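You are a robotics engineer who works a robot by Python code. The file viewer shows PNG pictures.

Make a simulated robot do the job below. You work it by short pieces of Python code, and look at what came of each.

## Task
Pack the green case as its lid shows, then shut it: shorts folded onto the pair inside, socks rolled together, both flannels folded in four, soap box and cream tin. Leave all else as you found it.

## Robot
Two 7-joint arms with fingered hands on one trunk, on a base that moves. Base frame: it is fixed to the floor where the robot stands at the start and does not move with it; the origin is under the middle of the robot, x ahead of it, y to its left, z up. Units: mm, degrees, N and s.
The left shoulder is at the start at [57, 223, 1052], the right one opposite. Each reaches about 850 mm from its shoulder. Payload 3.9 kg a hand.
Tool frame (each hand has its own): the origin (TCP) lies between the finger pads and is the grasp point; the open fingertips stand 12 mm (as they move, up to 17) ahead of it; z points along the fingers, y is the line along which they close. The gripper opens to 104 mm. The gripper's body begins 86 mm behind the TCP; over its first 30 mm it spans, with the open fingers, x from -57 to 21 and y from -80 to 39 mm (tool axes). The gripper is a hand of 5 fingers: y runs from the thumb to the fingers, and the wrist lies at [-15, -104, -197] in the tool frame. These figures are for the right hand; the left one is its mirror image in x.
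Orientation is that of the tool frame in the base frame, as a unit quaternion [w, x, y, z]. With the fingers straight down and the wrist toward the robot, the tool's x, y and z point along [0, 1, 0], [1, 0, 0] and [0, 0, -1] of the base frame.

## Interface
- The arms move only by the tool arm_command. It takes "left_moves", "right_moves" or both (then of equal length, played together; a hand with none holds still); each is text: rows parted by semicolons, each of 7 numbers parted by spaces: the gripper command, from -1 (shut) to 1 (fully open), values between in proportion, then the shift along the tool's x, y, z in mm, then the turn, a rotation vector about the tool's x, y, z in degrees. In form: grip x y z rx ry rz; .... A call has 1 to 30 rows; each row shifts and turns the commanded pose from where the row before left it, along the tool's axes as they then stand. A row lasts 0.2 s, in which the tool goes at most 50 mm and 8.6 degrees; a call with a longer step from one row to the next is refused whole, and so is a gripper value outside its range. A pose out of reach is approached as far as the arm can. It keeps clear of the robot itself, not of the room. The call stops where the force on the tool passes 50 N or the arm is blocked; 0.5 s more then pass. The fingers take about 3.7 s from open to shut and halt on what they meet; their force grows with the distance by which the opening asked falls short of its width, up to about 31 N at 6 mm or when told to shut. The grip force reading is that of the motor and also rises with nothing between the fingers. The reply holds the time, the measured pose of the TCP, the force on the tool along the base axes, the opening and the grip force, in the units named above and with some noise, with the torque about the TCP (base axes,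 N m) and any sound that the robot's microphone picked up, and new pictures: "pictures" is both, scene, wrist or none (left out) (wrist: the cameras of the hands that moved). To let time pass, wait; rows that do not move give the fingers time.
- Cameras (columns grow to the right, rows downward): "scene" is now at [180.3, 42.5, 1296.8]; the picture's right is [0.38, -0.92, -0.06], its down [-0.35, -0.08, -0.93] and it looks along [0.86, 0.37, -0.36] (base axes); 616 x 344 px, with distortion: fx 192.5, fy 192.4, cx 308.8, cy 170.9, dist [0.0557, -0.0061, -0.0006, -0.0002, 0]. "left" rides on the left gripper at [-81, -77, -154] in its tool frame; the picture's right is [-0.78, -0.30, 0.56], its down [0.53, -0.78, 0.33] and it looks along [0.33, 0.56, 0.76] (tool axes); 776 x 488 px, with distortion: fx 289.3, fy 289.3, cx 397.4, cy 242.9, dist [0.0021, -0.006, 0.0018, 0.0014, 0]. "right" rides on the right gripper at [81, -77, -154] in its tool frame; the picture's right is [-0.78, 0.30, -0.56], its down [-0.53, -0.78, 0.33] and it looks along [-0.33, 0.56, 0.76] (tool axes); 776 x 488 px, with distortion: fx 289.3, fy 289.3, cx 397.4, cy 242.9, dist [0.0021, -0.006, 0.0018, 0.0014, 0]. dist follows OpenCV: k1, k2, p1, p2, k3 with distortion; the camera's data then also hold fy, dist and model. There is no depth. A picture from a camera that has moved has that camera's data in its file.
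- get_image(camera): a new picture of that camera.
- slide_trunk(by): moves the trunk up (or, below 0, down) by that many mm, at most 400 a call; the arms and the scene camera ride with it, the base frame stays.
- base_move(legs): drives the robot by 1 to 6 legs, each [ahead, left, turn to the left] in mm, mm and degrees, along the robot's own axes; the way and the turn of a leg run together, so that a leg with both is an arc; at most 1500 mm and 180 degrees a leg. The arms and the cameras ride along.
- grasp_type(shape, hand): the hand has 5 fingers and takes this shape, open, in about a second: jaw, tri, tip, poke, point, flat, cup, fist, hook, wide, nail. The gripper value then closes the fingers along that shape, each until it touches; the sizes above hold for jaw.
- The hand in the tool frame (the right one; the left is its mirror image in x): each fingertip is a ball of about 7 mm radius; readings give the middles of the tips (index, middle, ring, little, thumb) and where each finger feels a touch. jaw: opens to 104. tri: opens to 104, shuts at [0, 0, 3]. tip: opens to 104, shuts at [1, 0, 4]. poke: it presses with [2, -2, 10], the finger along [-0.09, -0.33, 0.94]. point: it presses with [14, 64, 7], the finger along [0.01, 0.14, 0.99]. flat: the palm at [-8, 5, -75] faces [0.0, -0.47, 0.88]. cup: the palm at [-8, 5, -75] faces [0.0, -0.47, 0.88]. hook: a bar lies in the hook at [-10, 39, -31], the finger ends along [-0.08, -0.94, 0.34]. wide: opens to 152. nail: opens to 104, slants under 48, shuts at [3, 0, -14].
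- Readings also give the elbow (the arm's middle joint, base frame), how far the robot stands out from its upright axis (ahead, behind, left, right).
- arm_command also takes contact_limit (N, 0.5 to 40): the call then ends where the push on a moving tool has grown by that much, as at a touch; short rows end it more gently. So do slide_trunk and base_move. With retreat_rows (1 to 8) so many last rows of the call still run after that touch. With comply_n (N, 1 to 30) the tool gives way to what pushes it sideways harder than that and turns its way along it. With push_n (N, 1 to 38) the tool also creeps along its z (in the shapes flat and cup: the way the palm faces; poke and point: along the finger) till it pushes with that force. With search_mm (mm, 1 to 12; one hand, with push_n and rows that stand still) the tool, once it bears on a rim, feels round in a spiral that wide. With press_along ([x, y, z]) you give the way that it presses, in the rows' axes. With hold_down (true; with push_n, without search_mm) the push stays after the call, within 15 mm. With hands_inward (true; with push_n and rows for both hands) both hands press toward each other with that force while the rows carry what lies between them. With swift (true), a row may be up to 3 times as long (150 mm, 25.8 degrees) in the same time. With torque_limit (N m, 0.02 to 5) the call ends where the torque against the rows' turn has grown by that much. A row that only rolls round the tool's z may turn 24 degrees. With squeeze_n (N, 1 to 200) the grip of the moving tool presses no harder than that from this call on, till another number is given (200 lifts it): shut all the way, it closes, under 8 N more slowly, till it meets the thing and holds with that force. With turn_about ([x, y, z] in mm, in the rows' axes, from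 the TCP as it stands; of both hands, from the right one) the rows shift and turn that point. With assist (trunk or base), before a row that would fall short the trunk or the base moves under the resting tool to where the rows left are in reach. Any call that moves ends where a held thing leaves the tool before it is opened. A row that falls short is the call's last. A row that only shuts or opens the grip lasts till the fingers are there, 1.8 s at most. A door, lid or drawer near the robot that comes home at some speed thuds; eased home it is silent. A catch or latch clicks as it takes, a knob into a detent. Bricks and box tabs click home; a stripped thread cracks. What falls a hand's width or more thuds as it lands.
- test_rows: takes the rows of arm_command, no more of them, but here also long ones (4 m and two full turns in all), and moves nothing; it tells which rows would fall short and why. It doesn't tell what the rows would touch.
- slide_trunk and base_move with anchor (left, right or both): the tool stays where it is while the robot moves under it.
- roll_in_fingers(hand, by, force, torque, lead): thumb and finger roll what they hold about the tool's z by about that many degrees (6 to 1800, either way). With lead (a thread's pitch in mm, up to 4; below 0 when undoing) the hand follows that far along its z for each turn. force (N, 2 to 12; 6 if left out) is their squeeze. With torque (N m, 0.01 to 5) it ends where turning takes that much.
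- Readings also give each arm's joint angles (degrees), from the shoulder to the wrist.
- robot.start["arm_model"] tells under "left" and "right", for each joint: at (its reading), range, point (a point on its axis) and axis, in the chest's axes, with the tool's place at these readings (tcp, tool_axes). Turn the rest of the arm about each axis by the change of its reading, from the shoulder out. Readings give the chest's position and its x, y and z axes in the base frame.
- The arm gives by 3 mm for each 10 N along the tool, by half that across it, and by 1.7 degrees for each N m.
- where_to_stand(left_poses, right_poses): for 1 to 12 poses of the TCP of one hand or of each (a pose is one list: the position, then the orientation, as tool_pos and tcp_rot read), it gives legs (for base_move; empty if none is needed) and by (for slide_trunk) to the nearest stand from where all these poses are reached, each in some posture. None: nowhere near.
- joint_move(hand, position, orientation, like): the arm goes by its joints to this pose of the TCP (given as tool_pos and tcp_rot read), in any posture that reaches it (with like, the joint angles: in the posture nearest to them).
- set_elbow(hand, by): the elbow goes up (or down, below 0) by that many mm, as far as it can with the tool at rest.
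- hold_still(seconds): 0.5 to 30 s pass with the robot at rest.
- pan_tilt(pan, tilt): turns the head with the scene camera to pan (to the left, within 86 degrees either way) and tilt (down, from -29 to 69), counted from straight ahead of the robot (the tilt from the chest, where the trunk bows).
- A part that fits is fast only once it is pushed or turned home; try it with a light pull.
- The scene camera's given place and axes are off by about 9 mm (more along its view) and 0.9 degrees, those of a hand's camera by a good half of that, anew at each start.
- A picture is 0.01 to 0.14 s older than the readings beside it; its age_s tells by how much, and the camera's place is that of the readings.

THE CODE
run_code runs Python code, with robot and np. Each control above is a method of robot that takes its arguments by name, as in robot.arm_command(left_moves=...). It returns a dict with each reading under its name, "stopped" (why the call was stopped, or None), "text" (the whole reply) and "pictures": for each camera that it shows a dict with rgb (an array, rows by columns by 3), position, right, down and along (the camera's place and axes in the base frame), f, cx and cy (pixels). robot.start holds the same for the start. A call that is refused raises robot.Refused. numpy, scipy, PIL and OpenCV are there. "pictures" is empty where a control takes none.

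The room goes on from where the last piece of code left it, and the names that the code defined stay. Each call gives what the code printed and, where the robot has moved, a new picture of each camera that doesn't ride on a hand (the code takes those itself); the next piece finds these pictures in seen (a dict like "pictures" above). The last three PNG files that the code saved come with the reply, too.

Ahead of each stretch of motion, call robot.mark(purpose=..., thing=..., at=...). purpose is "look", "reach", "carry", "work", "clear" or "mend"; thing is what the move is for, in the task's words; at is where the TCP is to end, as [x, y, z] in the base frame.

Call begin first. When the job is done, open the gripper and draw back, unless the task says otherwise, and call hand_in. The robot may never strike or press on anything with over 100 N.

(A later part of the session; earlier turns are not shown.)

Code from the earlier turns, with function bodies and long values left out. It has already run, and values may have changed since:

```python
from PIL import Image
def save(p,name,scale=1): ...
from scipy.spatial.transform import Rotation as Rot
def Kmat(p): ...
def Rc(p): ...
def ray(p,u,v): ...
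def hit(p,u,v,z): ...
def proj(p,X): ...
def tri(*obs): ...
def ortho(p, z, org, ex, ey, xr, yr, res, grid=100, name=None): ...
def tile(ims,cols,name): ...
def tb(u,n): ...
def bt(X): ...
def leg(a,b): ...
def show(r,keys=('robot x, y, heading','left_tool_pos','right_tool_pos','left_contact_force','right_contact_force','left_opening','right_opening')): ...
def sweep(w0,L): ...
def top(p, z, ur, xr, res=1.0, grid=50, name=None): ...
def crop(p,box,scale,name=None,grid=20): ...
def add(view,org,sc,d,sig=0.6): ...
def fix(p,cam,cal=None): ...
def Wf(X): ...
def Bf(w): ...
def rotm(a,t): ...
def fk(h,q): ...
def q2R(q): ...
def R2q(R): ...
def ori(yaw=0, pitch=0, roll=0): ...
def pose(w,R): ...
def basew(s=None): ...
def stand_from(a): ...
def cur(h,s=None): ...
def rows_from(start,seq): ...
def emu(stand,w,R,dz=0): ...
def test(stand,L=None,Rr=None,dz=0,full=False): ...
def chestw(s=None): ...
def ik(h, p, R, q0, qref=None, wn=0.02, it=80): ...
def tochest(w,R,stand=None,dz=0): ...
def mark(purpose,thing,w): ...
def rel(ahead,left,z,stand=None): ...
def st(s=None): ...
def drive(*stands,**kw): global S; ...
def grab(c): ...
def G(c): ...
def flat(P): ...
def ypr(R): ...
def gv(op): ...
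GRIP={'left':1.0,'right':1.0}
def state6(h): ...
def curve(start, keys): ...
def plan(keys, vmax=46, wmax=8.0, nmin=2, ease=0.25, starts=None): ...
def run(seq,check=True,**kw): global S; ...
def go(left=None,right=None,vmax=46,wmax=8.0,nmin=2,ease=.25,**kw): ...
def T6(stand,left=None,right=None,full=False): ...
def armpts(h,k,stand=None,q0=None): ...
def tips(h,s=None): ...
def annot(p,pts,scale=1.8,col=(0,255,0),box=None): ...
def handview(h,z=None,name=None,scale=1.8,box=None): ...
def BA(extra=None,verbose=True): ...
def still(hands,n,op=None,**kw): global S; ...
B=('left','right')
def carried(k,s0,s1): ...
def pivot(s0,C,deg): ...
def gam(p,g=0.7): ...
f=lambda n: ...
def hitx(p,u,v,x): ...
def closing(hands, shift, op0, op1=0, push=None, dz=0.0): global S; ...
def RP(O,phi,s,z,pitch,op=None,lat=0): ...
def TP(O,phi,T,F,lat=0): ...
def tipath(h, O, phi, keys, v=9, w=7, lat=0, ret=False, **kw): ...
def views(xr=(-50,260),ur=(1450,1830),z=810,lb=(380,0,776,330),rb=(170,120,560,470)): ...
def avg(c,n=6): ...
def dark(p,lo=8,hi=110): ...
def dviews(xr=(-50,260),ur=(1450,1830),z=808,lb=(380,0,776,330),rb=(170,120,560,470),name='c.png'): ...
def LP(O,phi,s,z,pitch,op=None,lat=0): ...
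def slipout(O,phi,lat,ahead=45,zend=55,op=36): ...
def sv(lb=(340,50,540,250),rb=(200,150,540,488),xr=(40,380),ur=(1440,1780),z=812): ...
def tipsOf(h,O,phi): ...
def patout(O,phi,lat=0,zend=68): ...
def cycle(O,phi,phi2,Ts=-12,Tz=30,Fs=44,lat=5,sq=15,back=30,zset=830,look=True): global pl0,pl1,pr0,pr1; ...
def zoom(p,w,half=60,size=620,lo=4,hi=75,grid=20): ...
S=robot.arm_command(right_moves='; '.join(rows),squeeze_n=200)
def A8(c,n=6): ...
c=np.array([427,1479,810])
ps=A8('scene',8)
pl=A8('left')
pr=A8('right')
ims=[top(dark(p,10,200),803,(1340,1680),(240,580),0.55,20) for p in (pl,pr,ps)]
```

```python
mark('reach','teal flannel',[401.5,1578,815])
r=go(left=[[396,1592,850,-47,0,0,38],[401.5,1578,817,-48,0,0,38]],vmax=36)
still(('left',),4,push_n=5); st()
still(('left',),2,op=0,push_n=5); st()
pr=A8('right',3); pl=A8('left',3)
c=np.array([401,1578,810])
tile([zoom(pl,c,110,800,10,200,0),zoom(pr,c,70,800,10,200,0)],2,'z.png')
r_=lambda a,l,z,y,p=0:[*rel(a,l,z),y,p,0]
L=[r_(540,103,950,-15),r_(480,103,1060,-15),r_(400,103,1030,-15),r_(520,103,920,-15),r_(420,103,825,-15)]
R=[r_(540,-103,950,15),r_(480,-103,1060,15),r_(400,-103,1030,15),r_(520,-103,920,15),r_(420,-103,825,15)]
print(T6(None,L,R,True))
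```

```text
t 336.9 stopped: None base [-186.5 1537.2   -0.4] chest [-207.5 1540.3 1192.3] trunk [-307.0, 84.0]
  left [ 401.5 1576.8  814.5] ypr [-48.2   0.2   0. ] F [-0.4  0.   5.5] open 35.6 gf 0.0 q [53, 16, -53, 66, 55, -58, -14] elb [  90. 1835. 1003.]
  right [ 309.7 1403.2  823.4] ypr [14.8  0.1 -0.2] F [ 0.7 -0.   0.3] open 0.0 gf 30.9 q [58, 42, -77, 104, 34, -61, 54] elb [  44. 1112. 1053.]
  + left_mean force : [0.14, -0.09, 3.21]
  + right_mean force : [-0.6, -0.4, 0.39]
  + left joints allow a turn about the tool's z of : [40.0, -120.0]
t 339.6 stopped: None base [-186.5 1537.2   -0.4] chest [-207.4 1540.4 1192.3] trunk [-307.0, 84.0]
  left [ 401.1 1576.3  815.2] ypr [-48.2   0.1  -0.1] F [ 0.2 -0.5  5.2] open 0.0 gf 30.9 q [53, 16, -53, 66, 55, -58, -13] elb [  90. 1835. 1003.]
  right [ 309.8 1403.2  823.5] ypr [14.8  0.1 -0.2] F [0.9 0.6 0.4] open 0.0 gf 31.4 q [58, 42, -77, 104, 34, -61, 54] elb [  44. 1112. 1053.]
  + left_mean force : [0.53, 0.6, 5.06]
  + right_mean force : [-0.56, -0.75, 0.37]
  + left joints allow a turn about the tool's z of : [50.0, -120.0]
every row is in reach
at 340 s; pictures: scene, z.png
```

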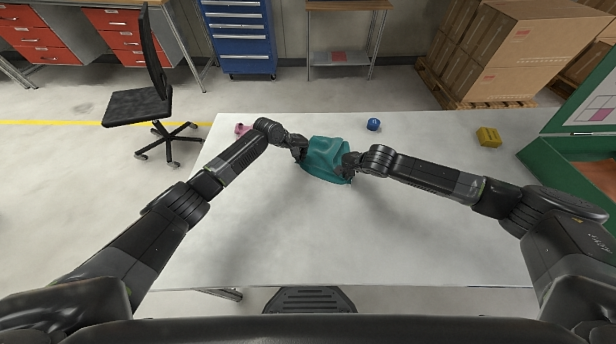

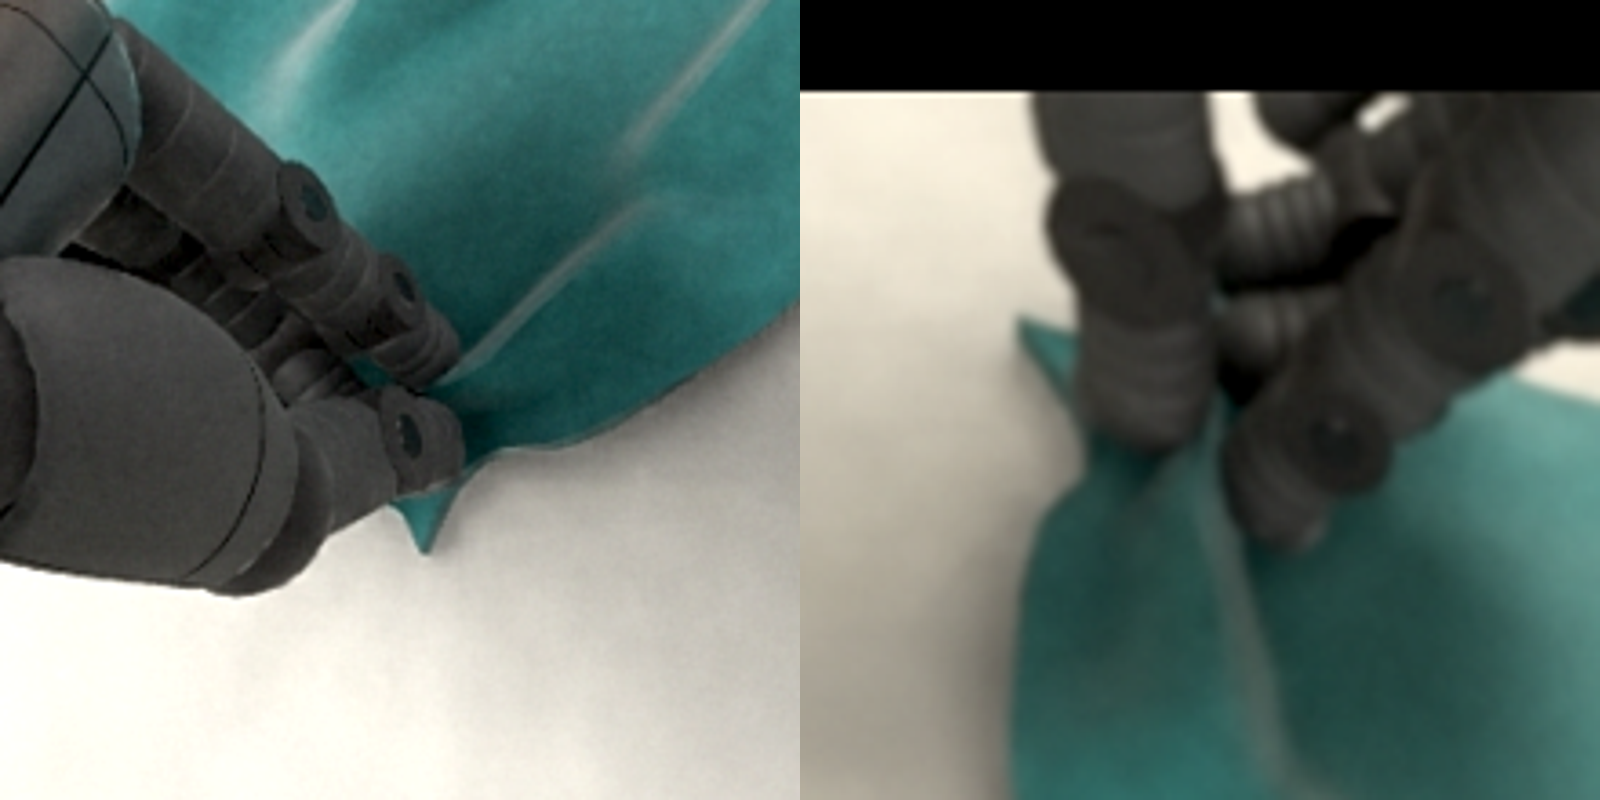

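```python
def pair(x,Y,z,d,phi=0,toe=15,pitch=0,op=None):
    # two hands either side of the centre (x,Y), facing phi; pitch is about the line between the hands
    out={}
    for h,s in (('left',1),('right',-1)):
        a=np.radians(phi); p=[x-np.sin(a)*s*d/2,Y+np.cos(a)*s*d/2,z]
        R=Rot.from_euler('ZY',[phi,-pitch],degrees=True).as_matrix()@ori(-s*toe,0,0)
        out[h]=[*p,*ypr(R)]+([op] if op is not None else [])
    return out
def gop(keys,**kw): return go(left=[k['left'] for k in keys],right=[k['right'] for k in keys],**kw)
mark('work','teal flannel',[225,1520,1060])
r=gop([pair(352,1492,850,197,-25,22),pair(320,1502,950,200,-12,17),pair(225,1520,1062,204,0,15)],vmax=40); st()
still(B,2); st()
ps=A8('scene',8); pl=A8('left',3); pr=A8('right',3)
tile([Image.fromarray(pl['rgb']),Image.fromarray(pr['rgb'])],2,'h.png')
zoom(ps,[225,1520,960],80,900,10,200).save('z.png')
```

```text
t 343.2 stopped: None base [-186.5 1537.2   -0.4] chest [-207.4 1540.6 1193.1] trunk [-307.0, 84.0]
  left [ 225.9 1622.8 1059.1] ypr [-14.8  -0.2   0. ] F [-0.1 -0.2 -0.3] open 0.0 gf 31.0 q [70, 31, -51, 127, 53, -107, 58] elb [ 104. 1920. 1096.]
  right [ 226.2 1418.  1061.7] ypr [15.  -0.2  0.3] F [-0.  -0.1  0.4] open 0.0 gf 31.3 q [78, 44, -60, 128, 62, -95, 60] elb [  73. 1101. 1146.]
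  + left joints allow a turn about the tool's z of : [220.0, -140.0]
  + right joints allow a turn about the tool's z of : [140.0, -220.0]
t 343.8 stopped: None base [-186.4 1537.1   -0.4] chest [-207.4 1540.7 1193.1] trunk [-307.0, 84.0]
  left [ 225.9 1622.8 1059.2] ypr [-14.8  -0.2   0. ] F [ 0.2 -0.3 -0.3] open 0.0 gf 31.3 q [70, 31, -51, 127, 53, -107, 58] elb [ 104. 1920. 1096.]
  right [ 226.1 1418.1 1061.8] ypr [15.  -0.2  0.3] F [0.  0.  0.4] open 0.0 gf 31.5 q [78, 44, -60, 128, 62, -95, 60] elb [  73. 1101. 1146.]
  + left_mean force : [-0.19, 0.21, -0.33]
  + right_mean force : [0.02, 0.04, 0.37]
  + left joints allow a turn about the tool's z of : [220.0, -140.0]
  + right joints allow a turn about the tool's z of : [140.0, -220.0]
at 346 s; pictures: scene, h.png, z.png
```

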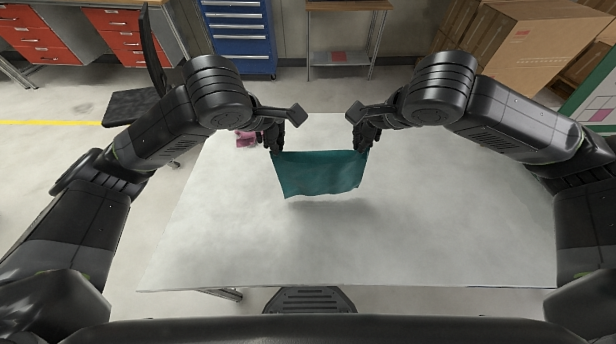

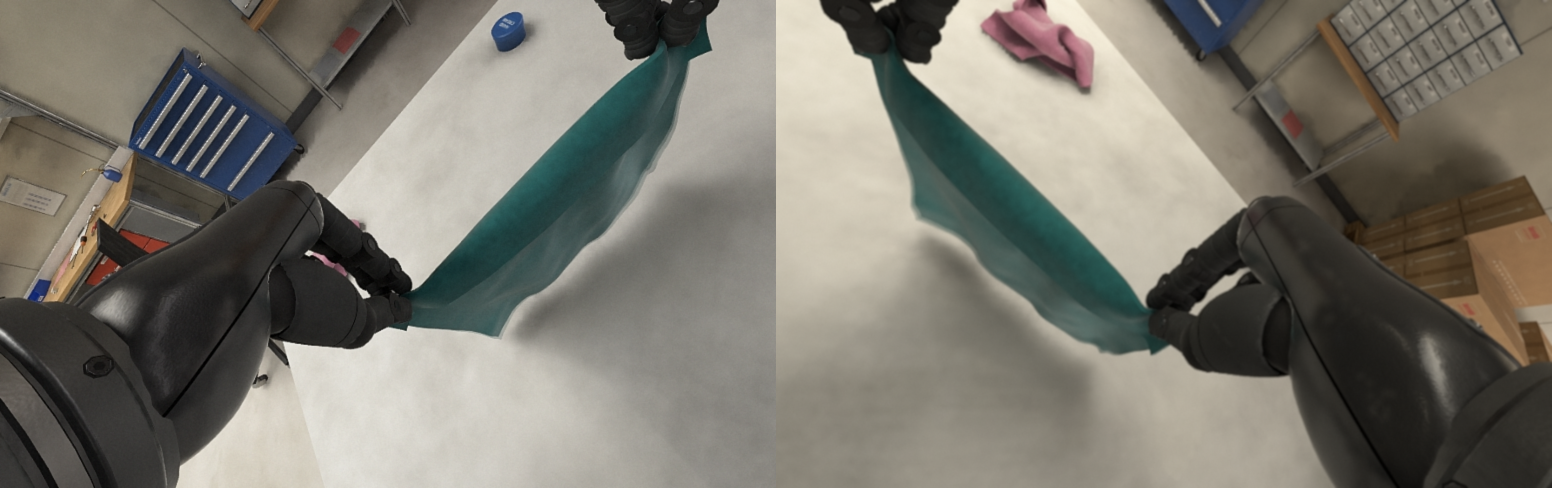

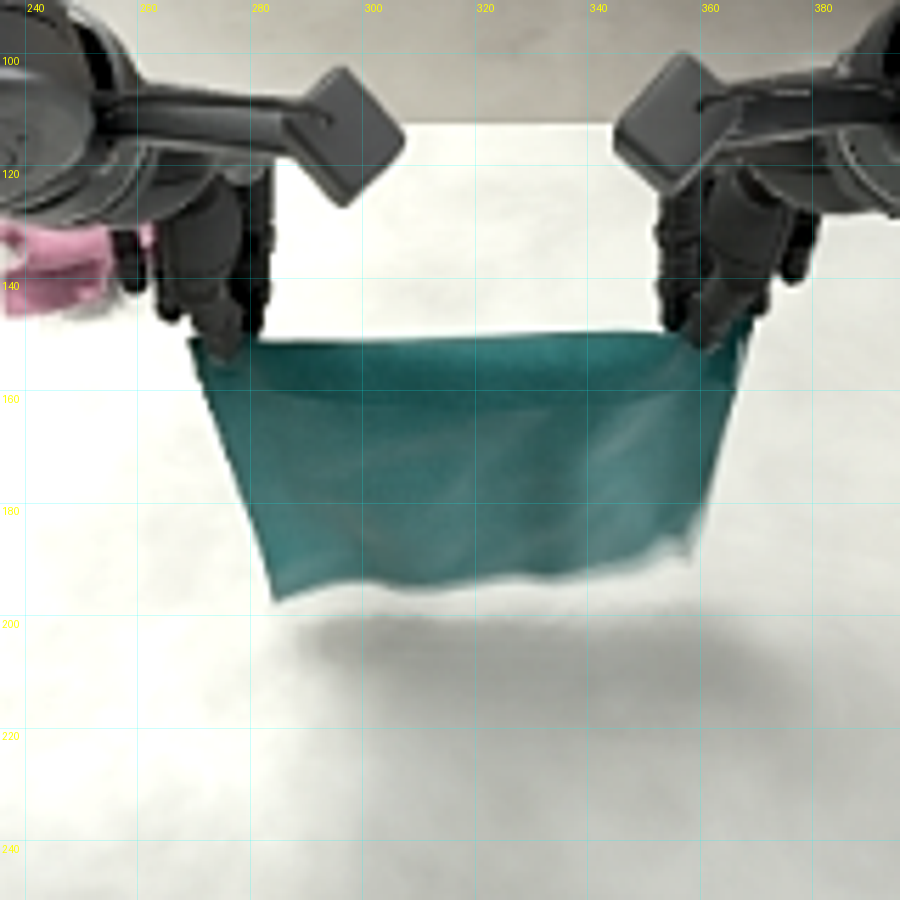

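```python
ps=A8('scene',6); pl=A8('left',3); pr=A8('right',3)
tile([crop(dark(ps,10,200),(260,140,380,210),7.5,grid=10),crop(dark(pl,10,200),(380,20,730,350),2.2,grid=20),crop(dark(pr,10,200),(80,40,420,370),2.2,grid=20)],2,'z.png')
```

```text
at 346 s; pictures: z.png
```

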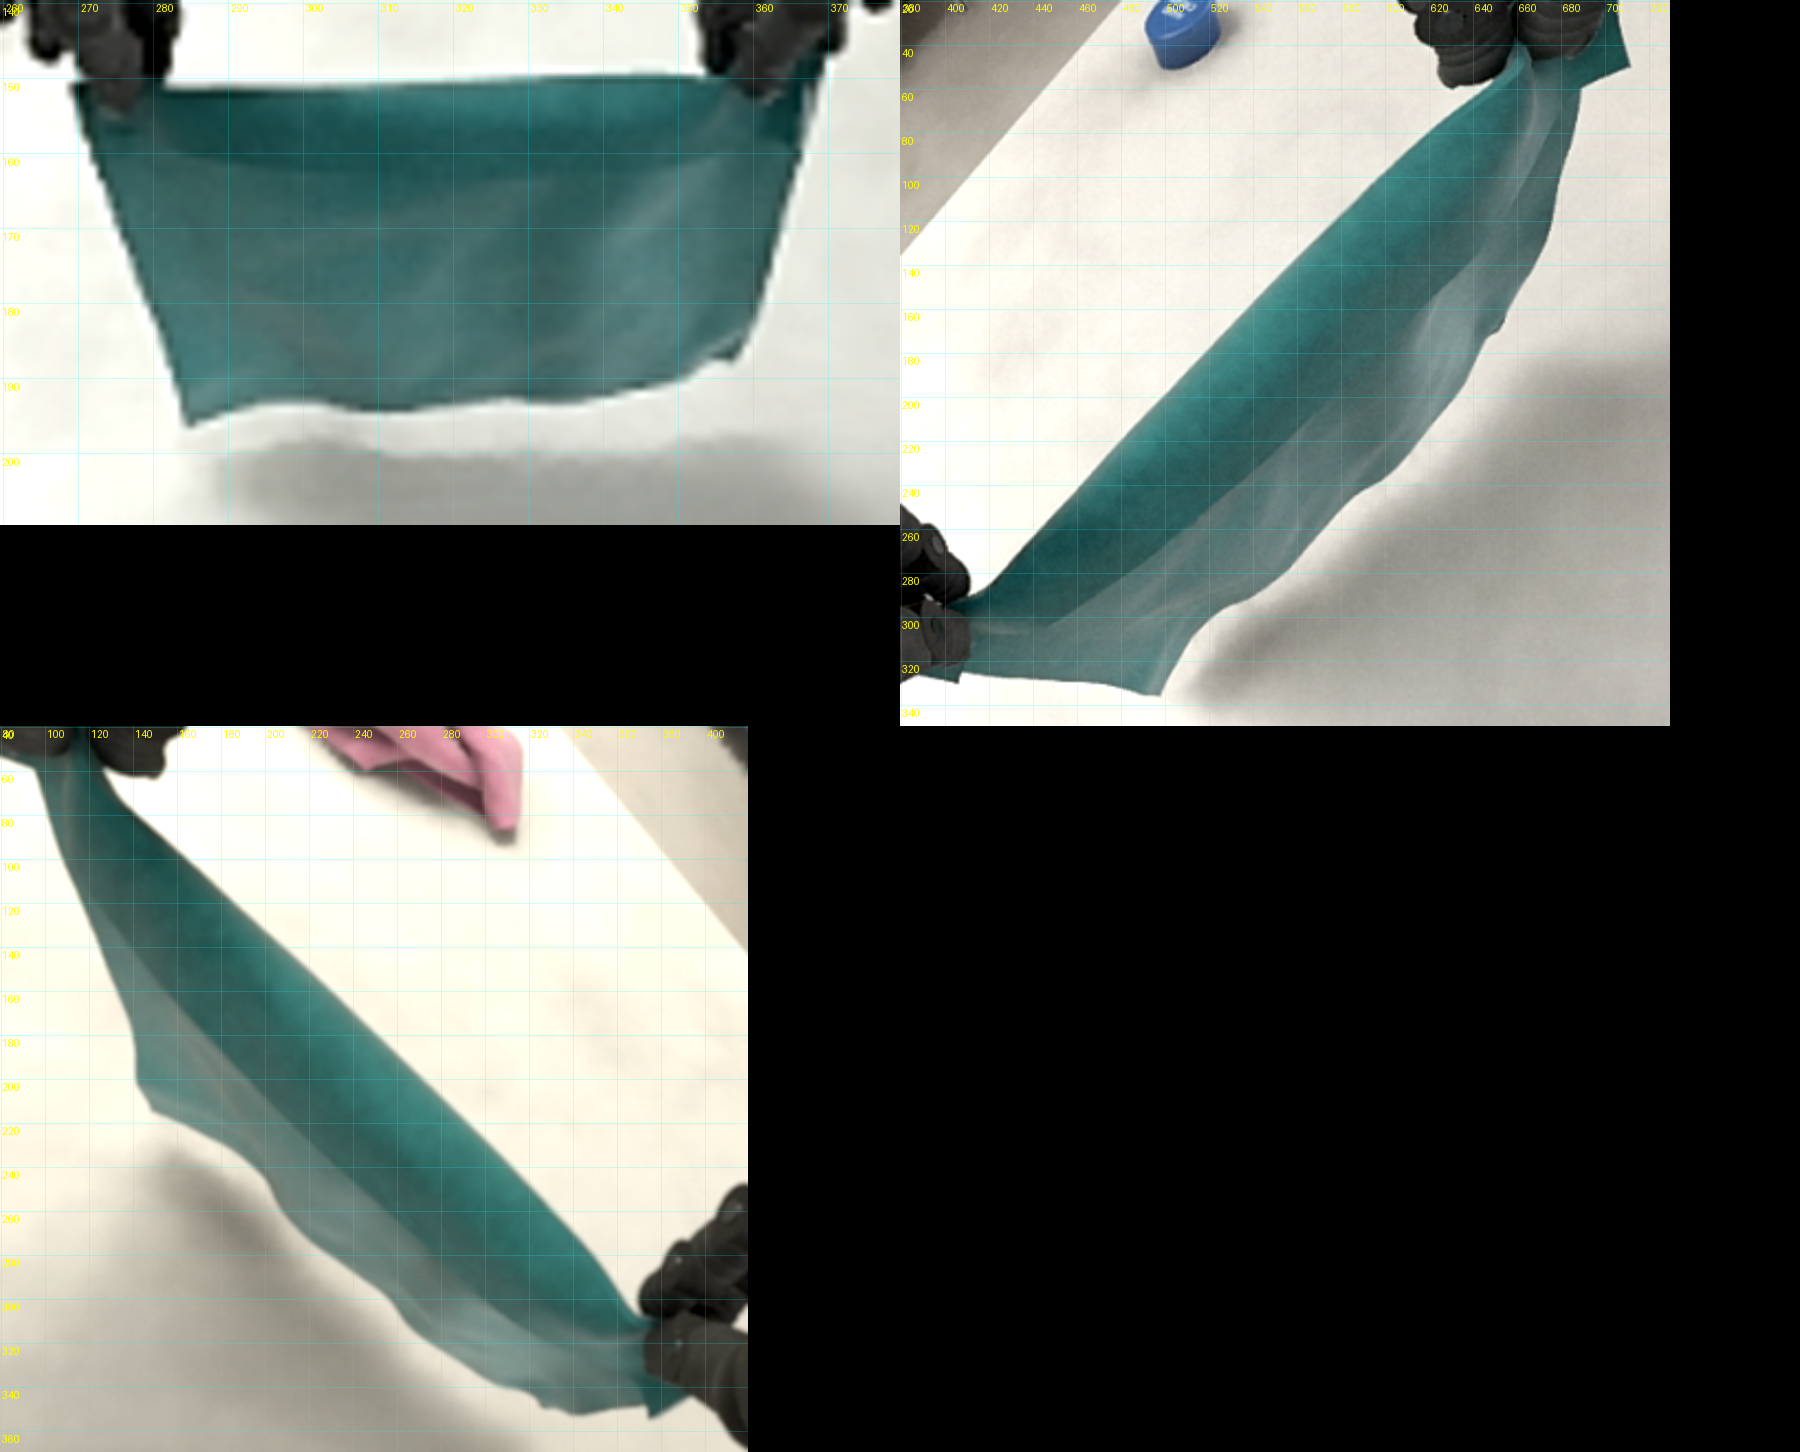

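```python
for obs in ([(ps,284.5,196.5),(pl,497,335),(pr,148,214)],[(ps,357.5,188),(pl,652,169),(pr,326,349)]):
    X,e=tri(*obs); print(Wf(X).round(),e.round(1))
```

```text
[ 223. 1627.  823.] [0.6 0.4 0.4]
[ 241. 1377.  846.] [0.6 0.6 0.7]
at 346 s; pictures: none, as the robot has not moved
```

```python
mark('work','teal flannel',[372,1520,910])
r=go(left=[[245,1622,1040,-15,0,0],[300,1622,992,-15,0,0],[372,1622,922,-15,0,0]],
     right=[[245,1418,1024,15,0,0],[300,1418,974,15,0,0],[372,1418,904,15,0,0]],vmax=34); st()
ps=A8('scene',8); pl=A8('left',3); pr=A8('right',3)
ims=[top(dark(p,10,200),803,(1340,1680),(180,460),0.55,20) for p in (pl,pr,ps)]
tile(ims,3,'t2.png')
tile([Image.fromarray(pl['rgb']),Image.fromarray(pr['rgb'])],2,'h.png')
```

```text
t 348.5 stopped: None base [-186.5 1537.2   -0.4] chest [-206.5 1540.8 1191.9] trunk [-307.0, 84.0]
  left [ 371.3 1621.5  922.6] ypr [-15.3  -0.1   0.1] F [ 0.4 -0.  -0.4] open 0.0 gf 31.3 q [62, 28, -61, 94, 40, -77, 41] elb [  97. 1900. 1053.]
  right [ 371.4 1418.4  904.1] ypr [15.   0.2  0.2] F [0.  0.2 0.3] open 0.0 gf 31.3 q [66, 36, -70, 96, 45, -68, 44] elb [  83. 1141. 1078.]
  + left joints allow a turn about the tool's z of : [120.0, -130.0]
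  + right joints allow a turn about the tool's z of : [140.0, -120.0]
at 349 s; pictures: scene, t2.png, h.png
```

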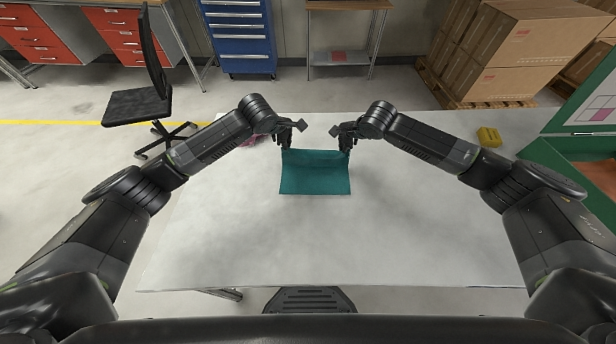

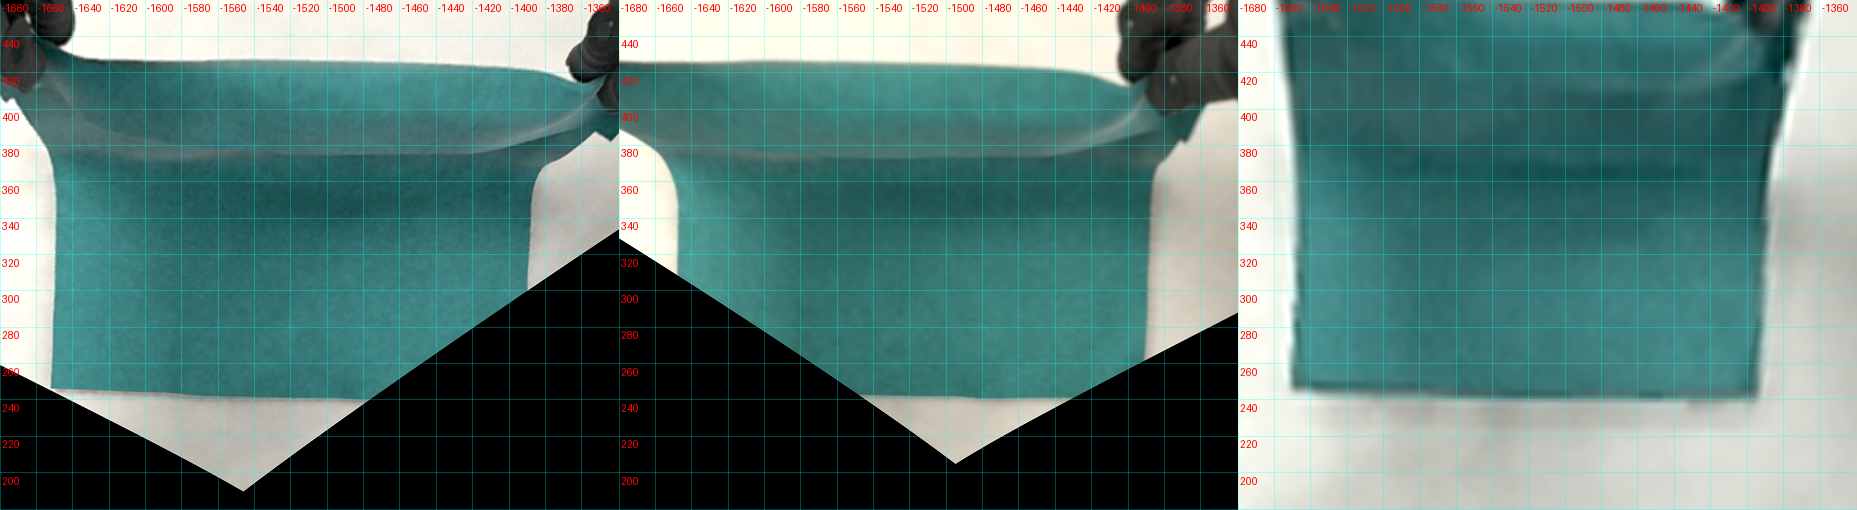

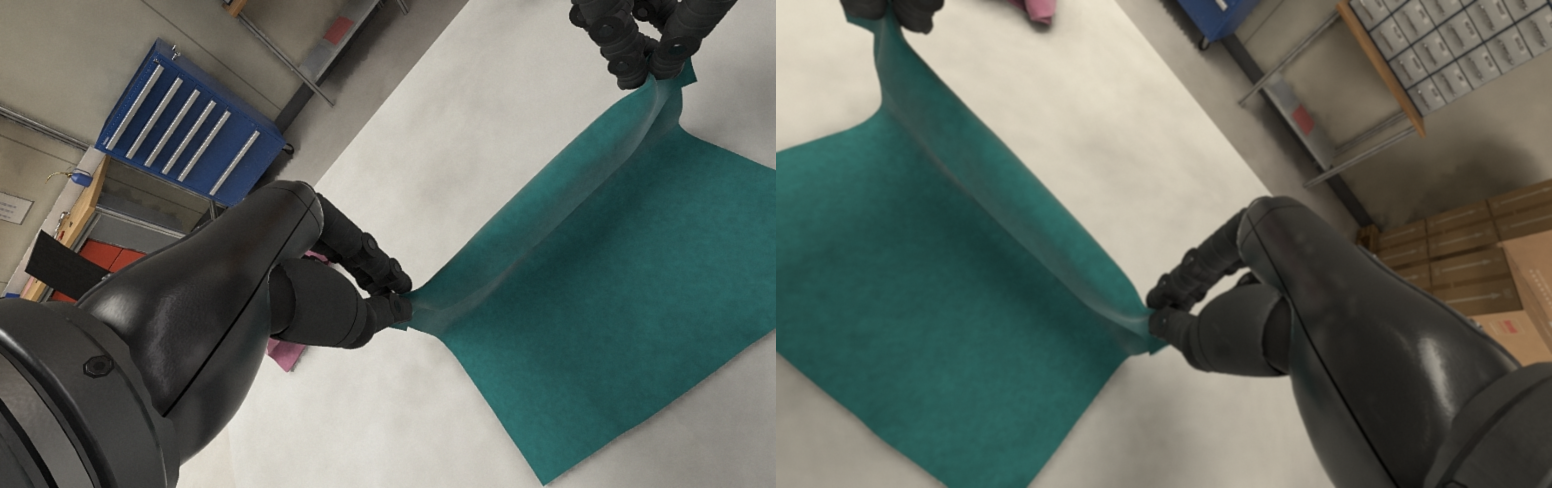

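```python
mark('work','teal flannel',[288,1522,820])
r=go(left=[[335,1623,898,-15,0,0],[293,1624,858,-15,0,0],[281,1624,832,-15,0,0]],
     right=[[338,1419,886,15,0,0],[298,1420,852,15,0,0],[286,1420,832,15,0,0]],vmax=30); st()
ps=A8('scene',8); pl=A8('left',3); pr=A8('right',3)
ims=[top(dark(p,10,200),805,(1340,1680),(180,420),0.55,20) for p in (pl,pr,ps)]
tile(ims,3,'t2.png')
tile([Image.fromarray(dark(pl,10,200)['rgb']),Image.fromarray(dark(pr,10,200)['rgb'])],2,'h.png')
```

```text
t 350.2 stopped: None base [-186.4 1537.1   -0.4] chest [-207.4 1540.9 1192.8] trunk [-307.0, 84.0]
  left [ 281.1 1624.4  831.6] ypr [-14.9  -0.1   0.1] F [ 0.2 -0.5  0. ] open 0.0 gf 31.1 q [48, 34, -66, 109, 27, -74, 53] elb [  41. 1932. 1004.]
  right [ 286.3 1419.6  832.6] ypr [14.8  0.1 -0.3] F [0.1 0.2 0.7] open 0.0 gf 31.2 q [54, 41, -73, 110, 31, -67, 55] elb [  38. 1115. 1039.]
  + left joints allow a turn about the tool's z of : [210.0, -60.0]
  + right joints allow a turn about the tool's z of : [130.0, -200.0]
at 350 s; pictures: scene, t2.png, h.png
```

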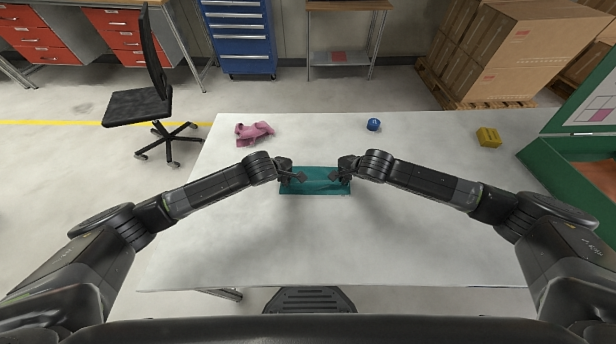

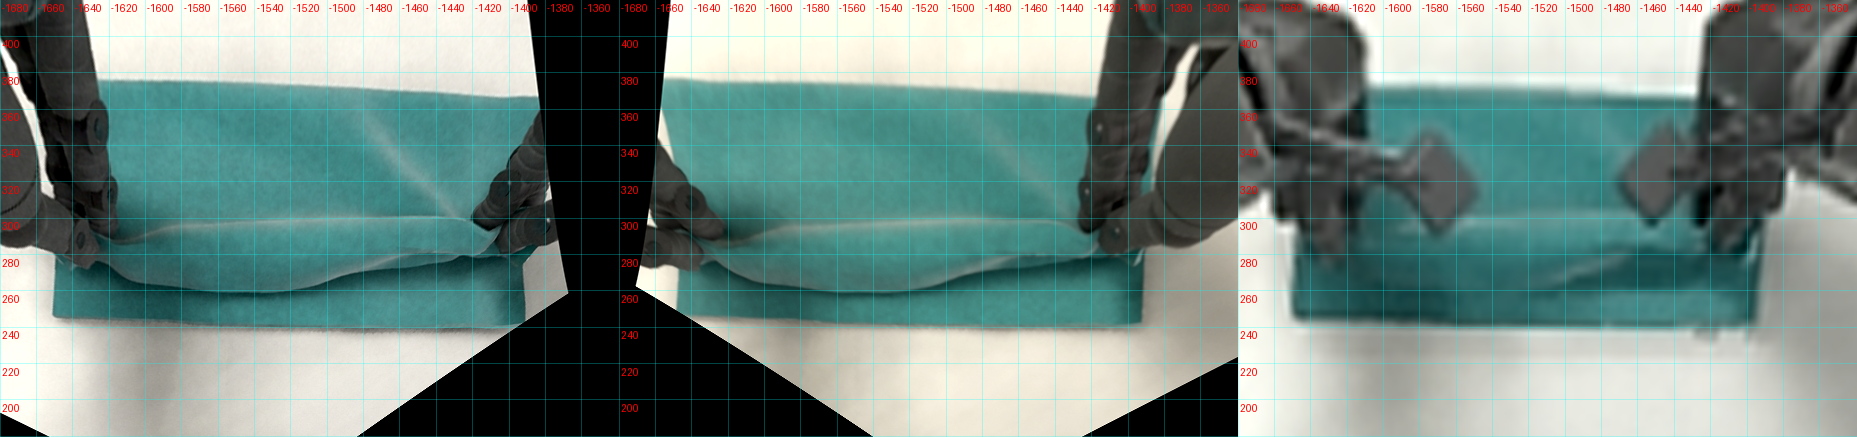

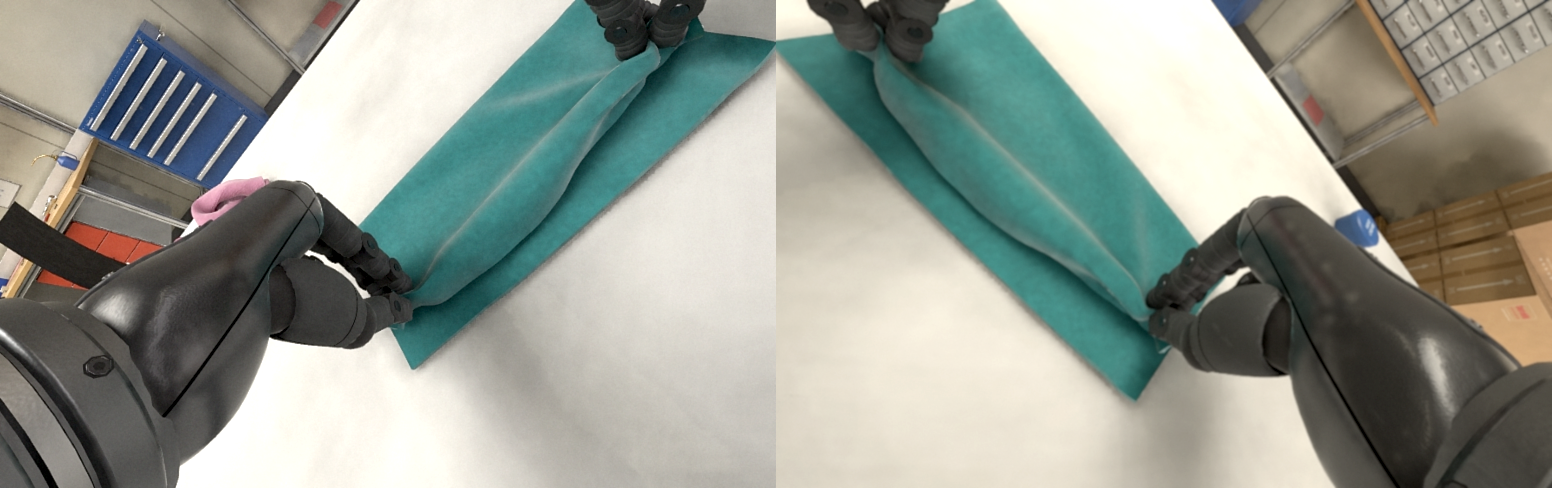

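```python
ps=A8('scene',12); pl=A8('left',8); pr=A8('right',8)
tile([crop(dark(pl,5,130),(520,10,776,230),3.6,grid=20),crop(dark(pr,5,130),(230,200,440,410),3.8,grid=20),crop(dark(ps,5,130),(270,160,360,205),10,grid=10),crop(dark(pl,5,130),(360,240,520,380),5,grid=20)],2,'z.png')
```

```text
at 350 s; pictures: z.png
```

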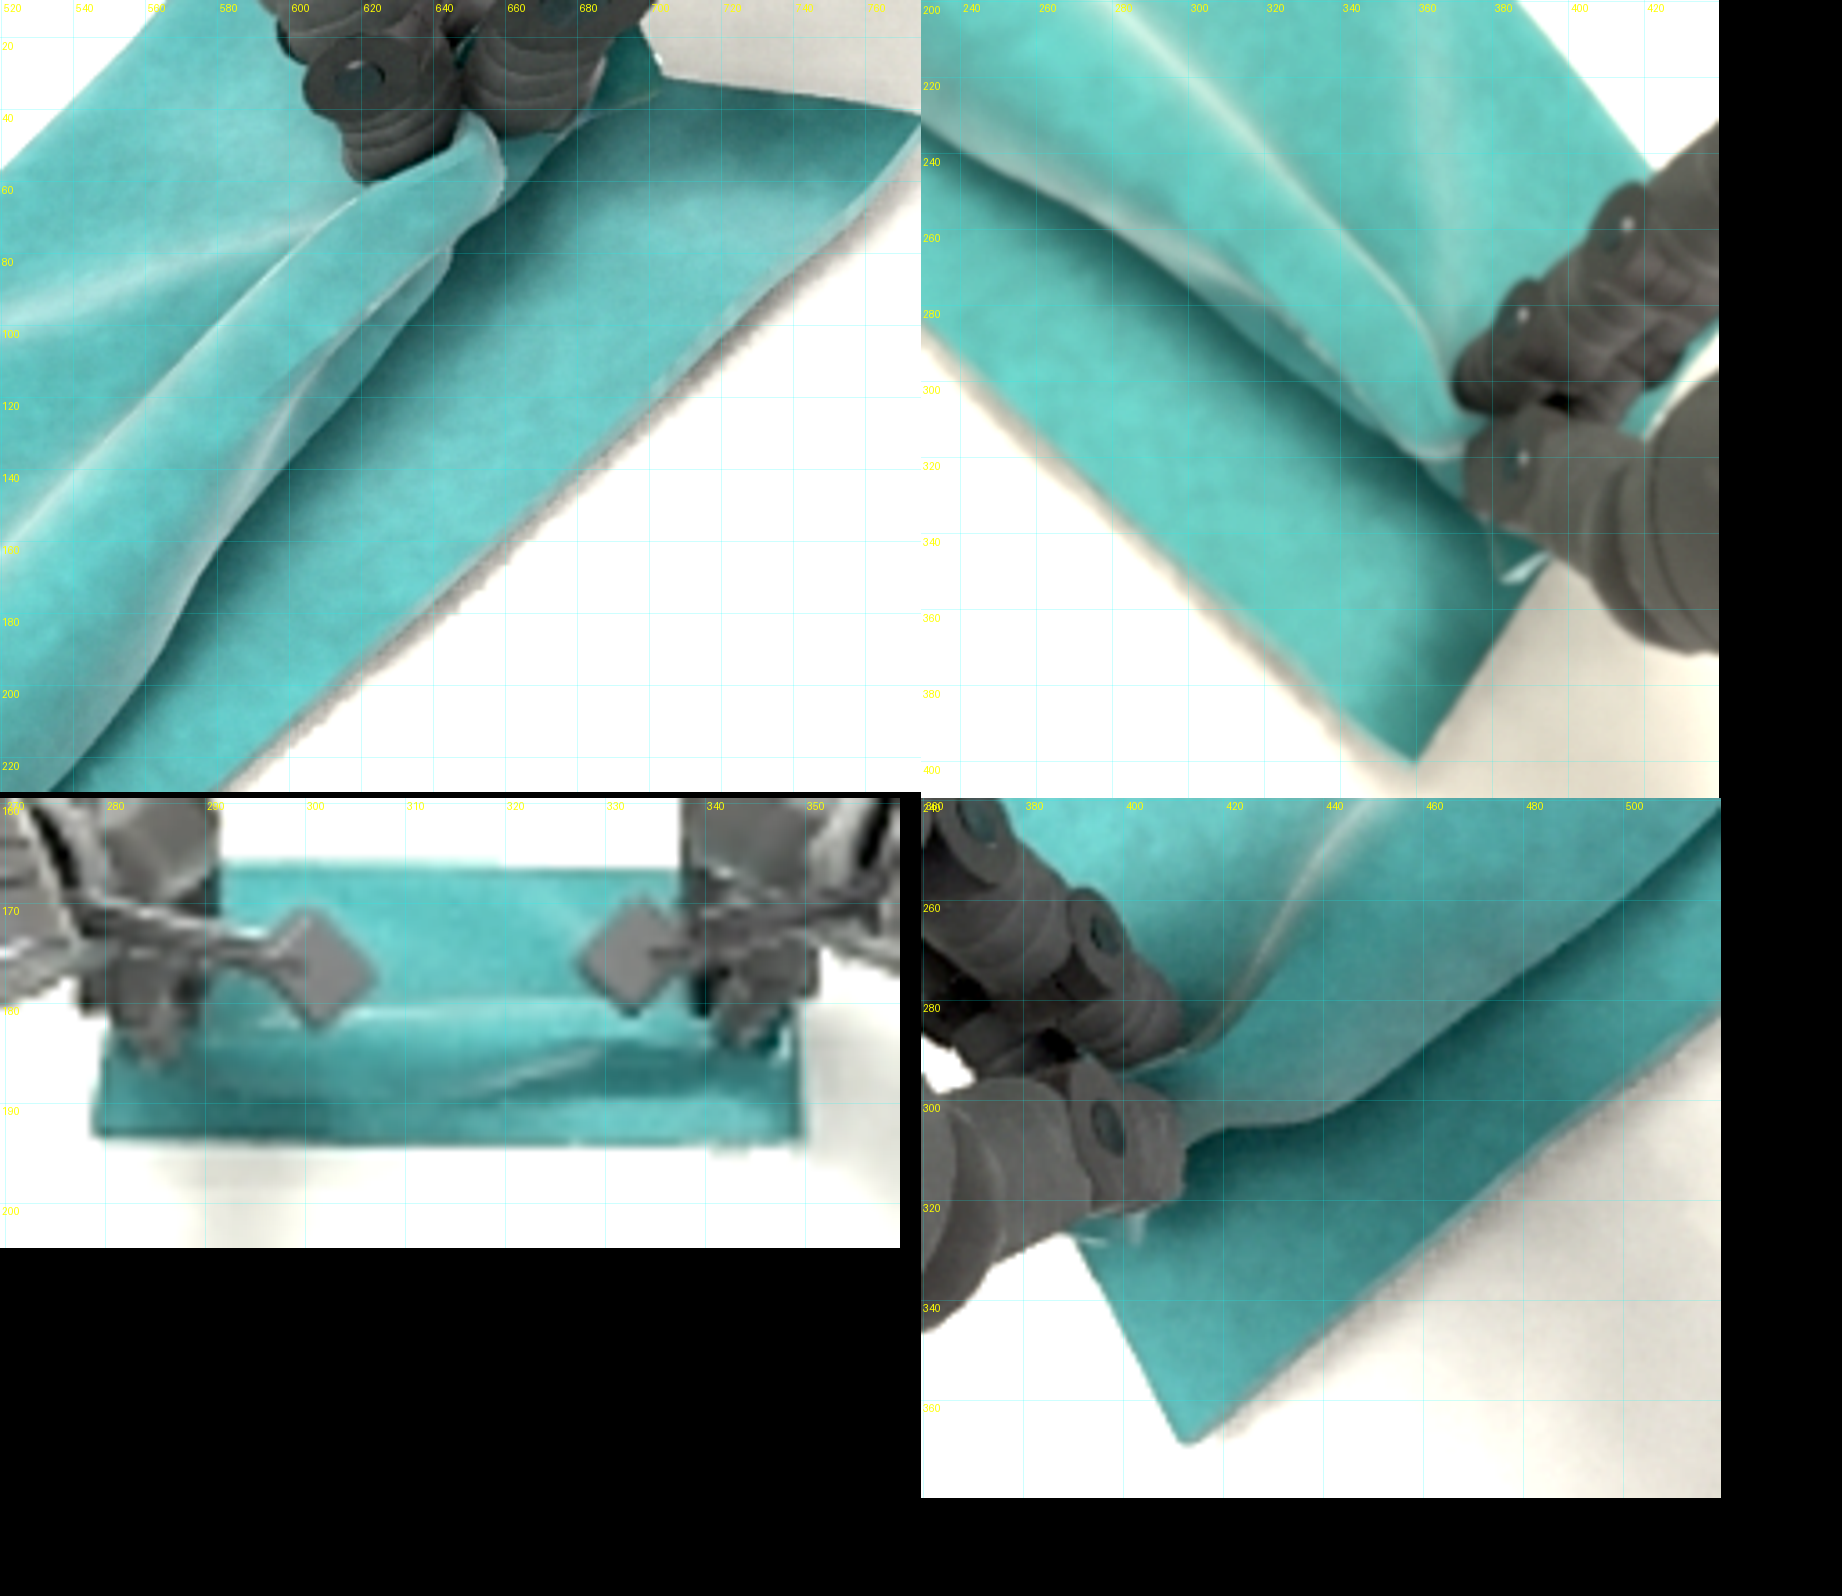

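```python
r=go(left=[[281,1625,818.5,-15,0,0]],right=[[288,1420,818.5,15,0,0]],vmax=8); st()
def smooth_open(hands,op1=40,shift=-20,dz=0,n=7):
    global S
    mv={}
    for h in hands:
        GRIP[h]=gv(op1); sh=shift[h] if isinstance(shift,dict) else shift
        mv[h+'_moves']='; '.join([f'{GRIP[h]:.3f} 0 {sh/n:.2f} {dz/n:.2f} 0 0 0']*n)
    S=robot.arm_command(**mv); return S
mark('clear','teal flannel',[262,1522,820])
smooth_open(B,40,-20); st()
ps=A8('scene',8); pl=A8('left',3); pr=A8('right',3)
ims=[top(dark(p,10,200),805,(1340,1680),(180,420),0.55,20) for p in (pl,pr,ps)]
tile(ims,3,'t2.png')
tile([Image.fromarray(dark(pl,10,200)['rgb']),Image.fromarray(dark(pr,10,200)['rgb'])],2,'h.png')
```

```text
t 351.3 stopped: None base [-186.5 1537.2   -0.4] chest [-208.4 1540.7 1192.8] trunk [-307.0, 84.0]
  left [ 281.3 1624.5  819.9] ypr [-14.9   0.2  -0.1] F [-0.1 -0.4  3.5] open 0.0 gf 30.7 q [46, 34, -67, 108, 25, -72, 53] elb [  36. 1931.  999.]
  right [ 287.7 1420.3  821.3] ypr [15.3  0.   0.3] F [-1.3 -0.9  6.2] open 0.0 gf 30.9 q [53, 41, -74, 108, 31, -65, 54] elb [  37. 1117. 1035.]
  + left joints allow a turn about the tool's z of : [200.0, -120.0]
  + right joints allow a turn about the tool's z of : [130.0, -200.0]
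t 353.3 stopped: None base [-186.4 1537.1   -0.4] chest [-207.7 1540.9 1192.1] trunk [-307.0, 84.0]
  left [ 261.8 1629.6  819.1] ypr [-14.9   0.2  -0.1] F [ 0.6 -0.2  0.9] open 39.4 gf 0.1 q [45, 36, -67, 112, 24, -73, 54] elb [  27. 1941.  996.]
  right [ 268.8 1414.6  819. ] ypr [15.3  0.1  0. ] F [1.  0.4 2.2] open 40.2 gf 0.0 q [52, 44, -75, 112, 29, -65, 57] elb [  28. 1106. 1037.]
  + left joints allow a turn about the tool's z of : [210.0, -60.0]
  + right joints allow a turn about the tool's z of : [120.0, -210.0]
at 353 s; pictures: scene, t2.png, h.png
```

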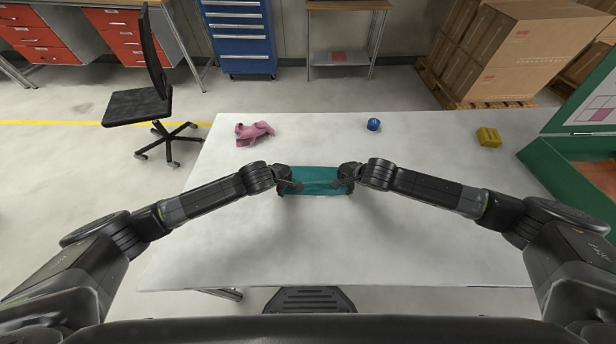

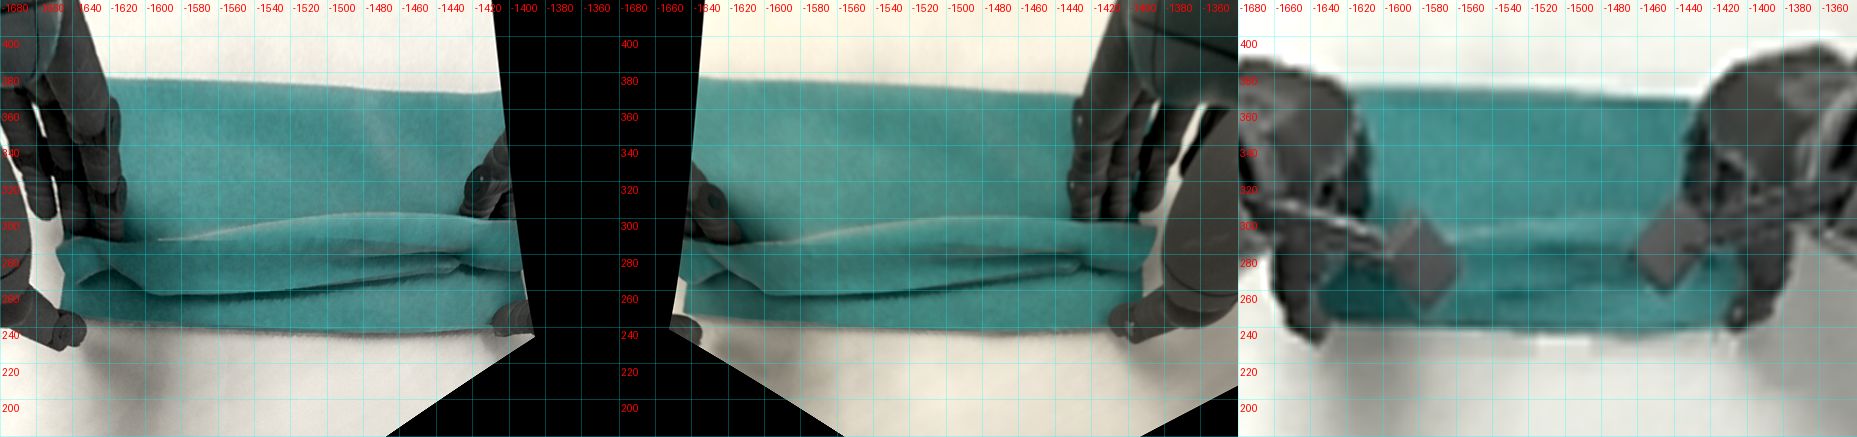

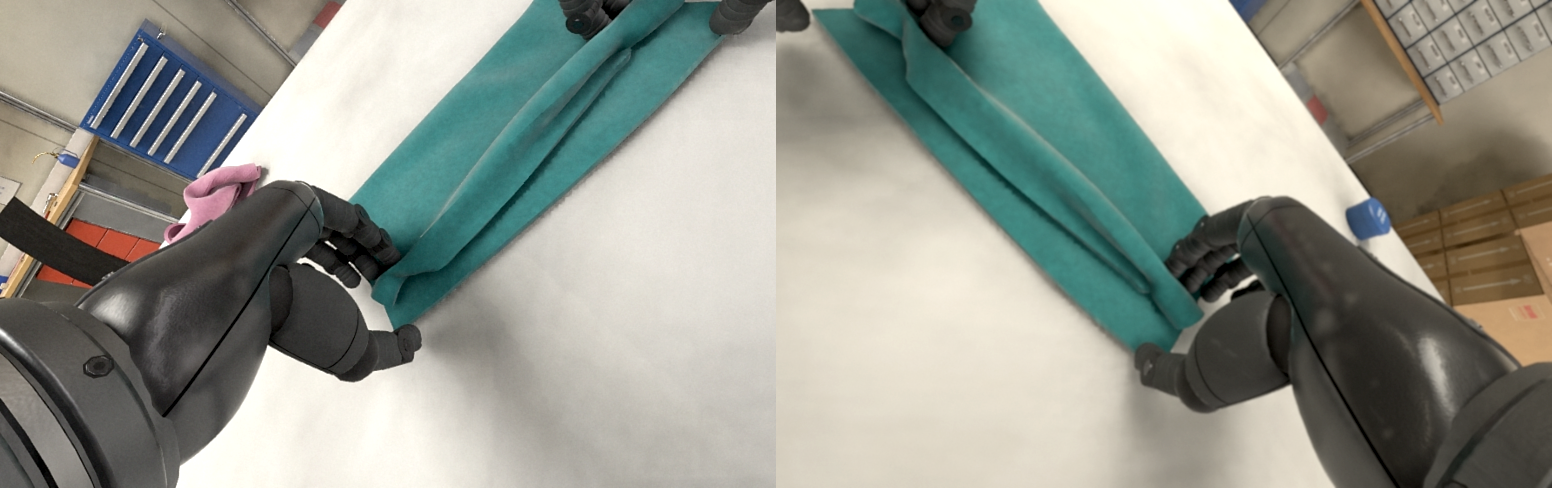

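```python
ps=A8('scene',12); pl=A8('left',8); pr=A8('right',8)
tile([crop(dark(pl,5,130),(520,0,776,200),3.6,grid=20),crop(dark(pr,5,130),(260,190,460,380),3.8,grid=20),crop(dark(pr,5,130),(20,0,240,170),4,grid=20),crop(dark(pl,5,130),(350,190,520,340),5,grid=20)],2,'z.png')
print(np.round(tips('left'))); print(np.round(tips('right')))
```

```text
[[ 285. 1617.  815.]
 [ 291. 1633.  815.]
 [ 296. 1649.  819.]
 [ 301. 1664.  831.]
 [ 234. 1637.  816.]]
[[ 293. 1428.  815.]
 [ 298. 1411.  816.]
 [ 302. 1396.  819.]
 [ 308. 1380.  831.]
 [ 241. 1407.  815.]]
at 353 s; pictures: z.png
```

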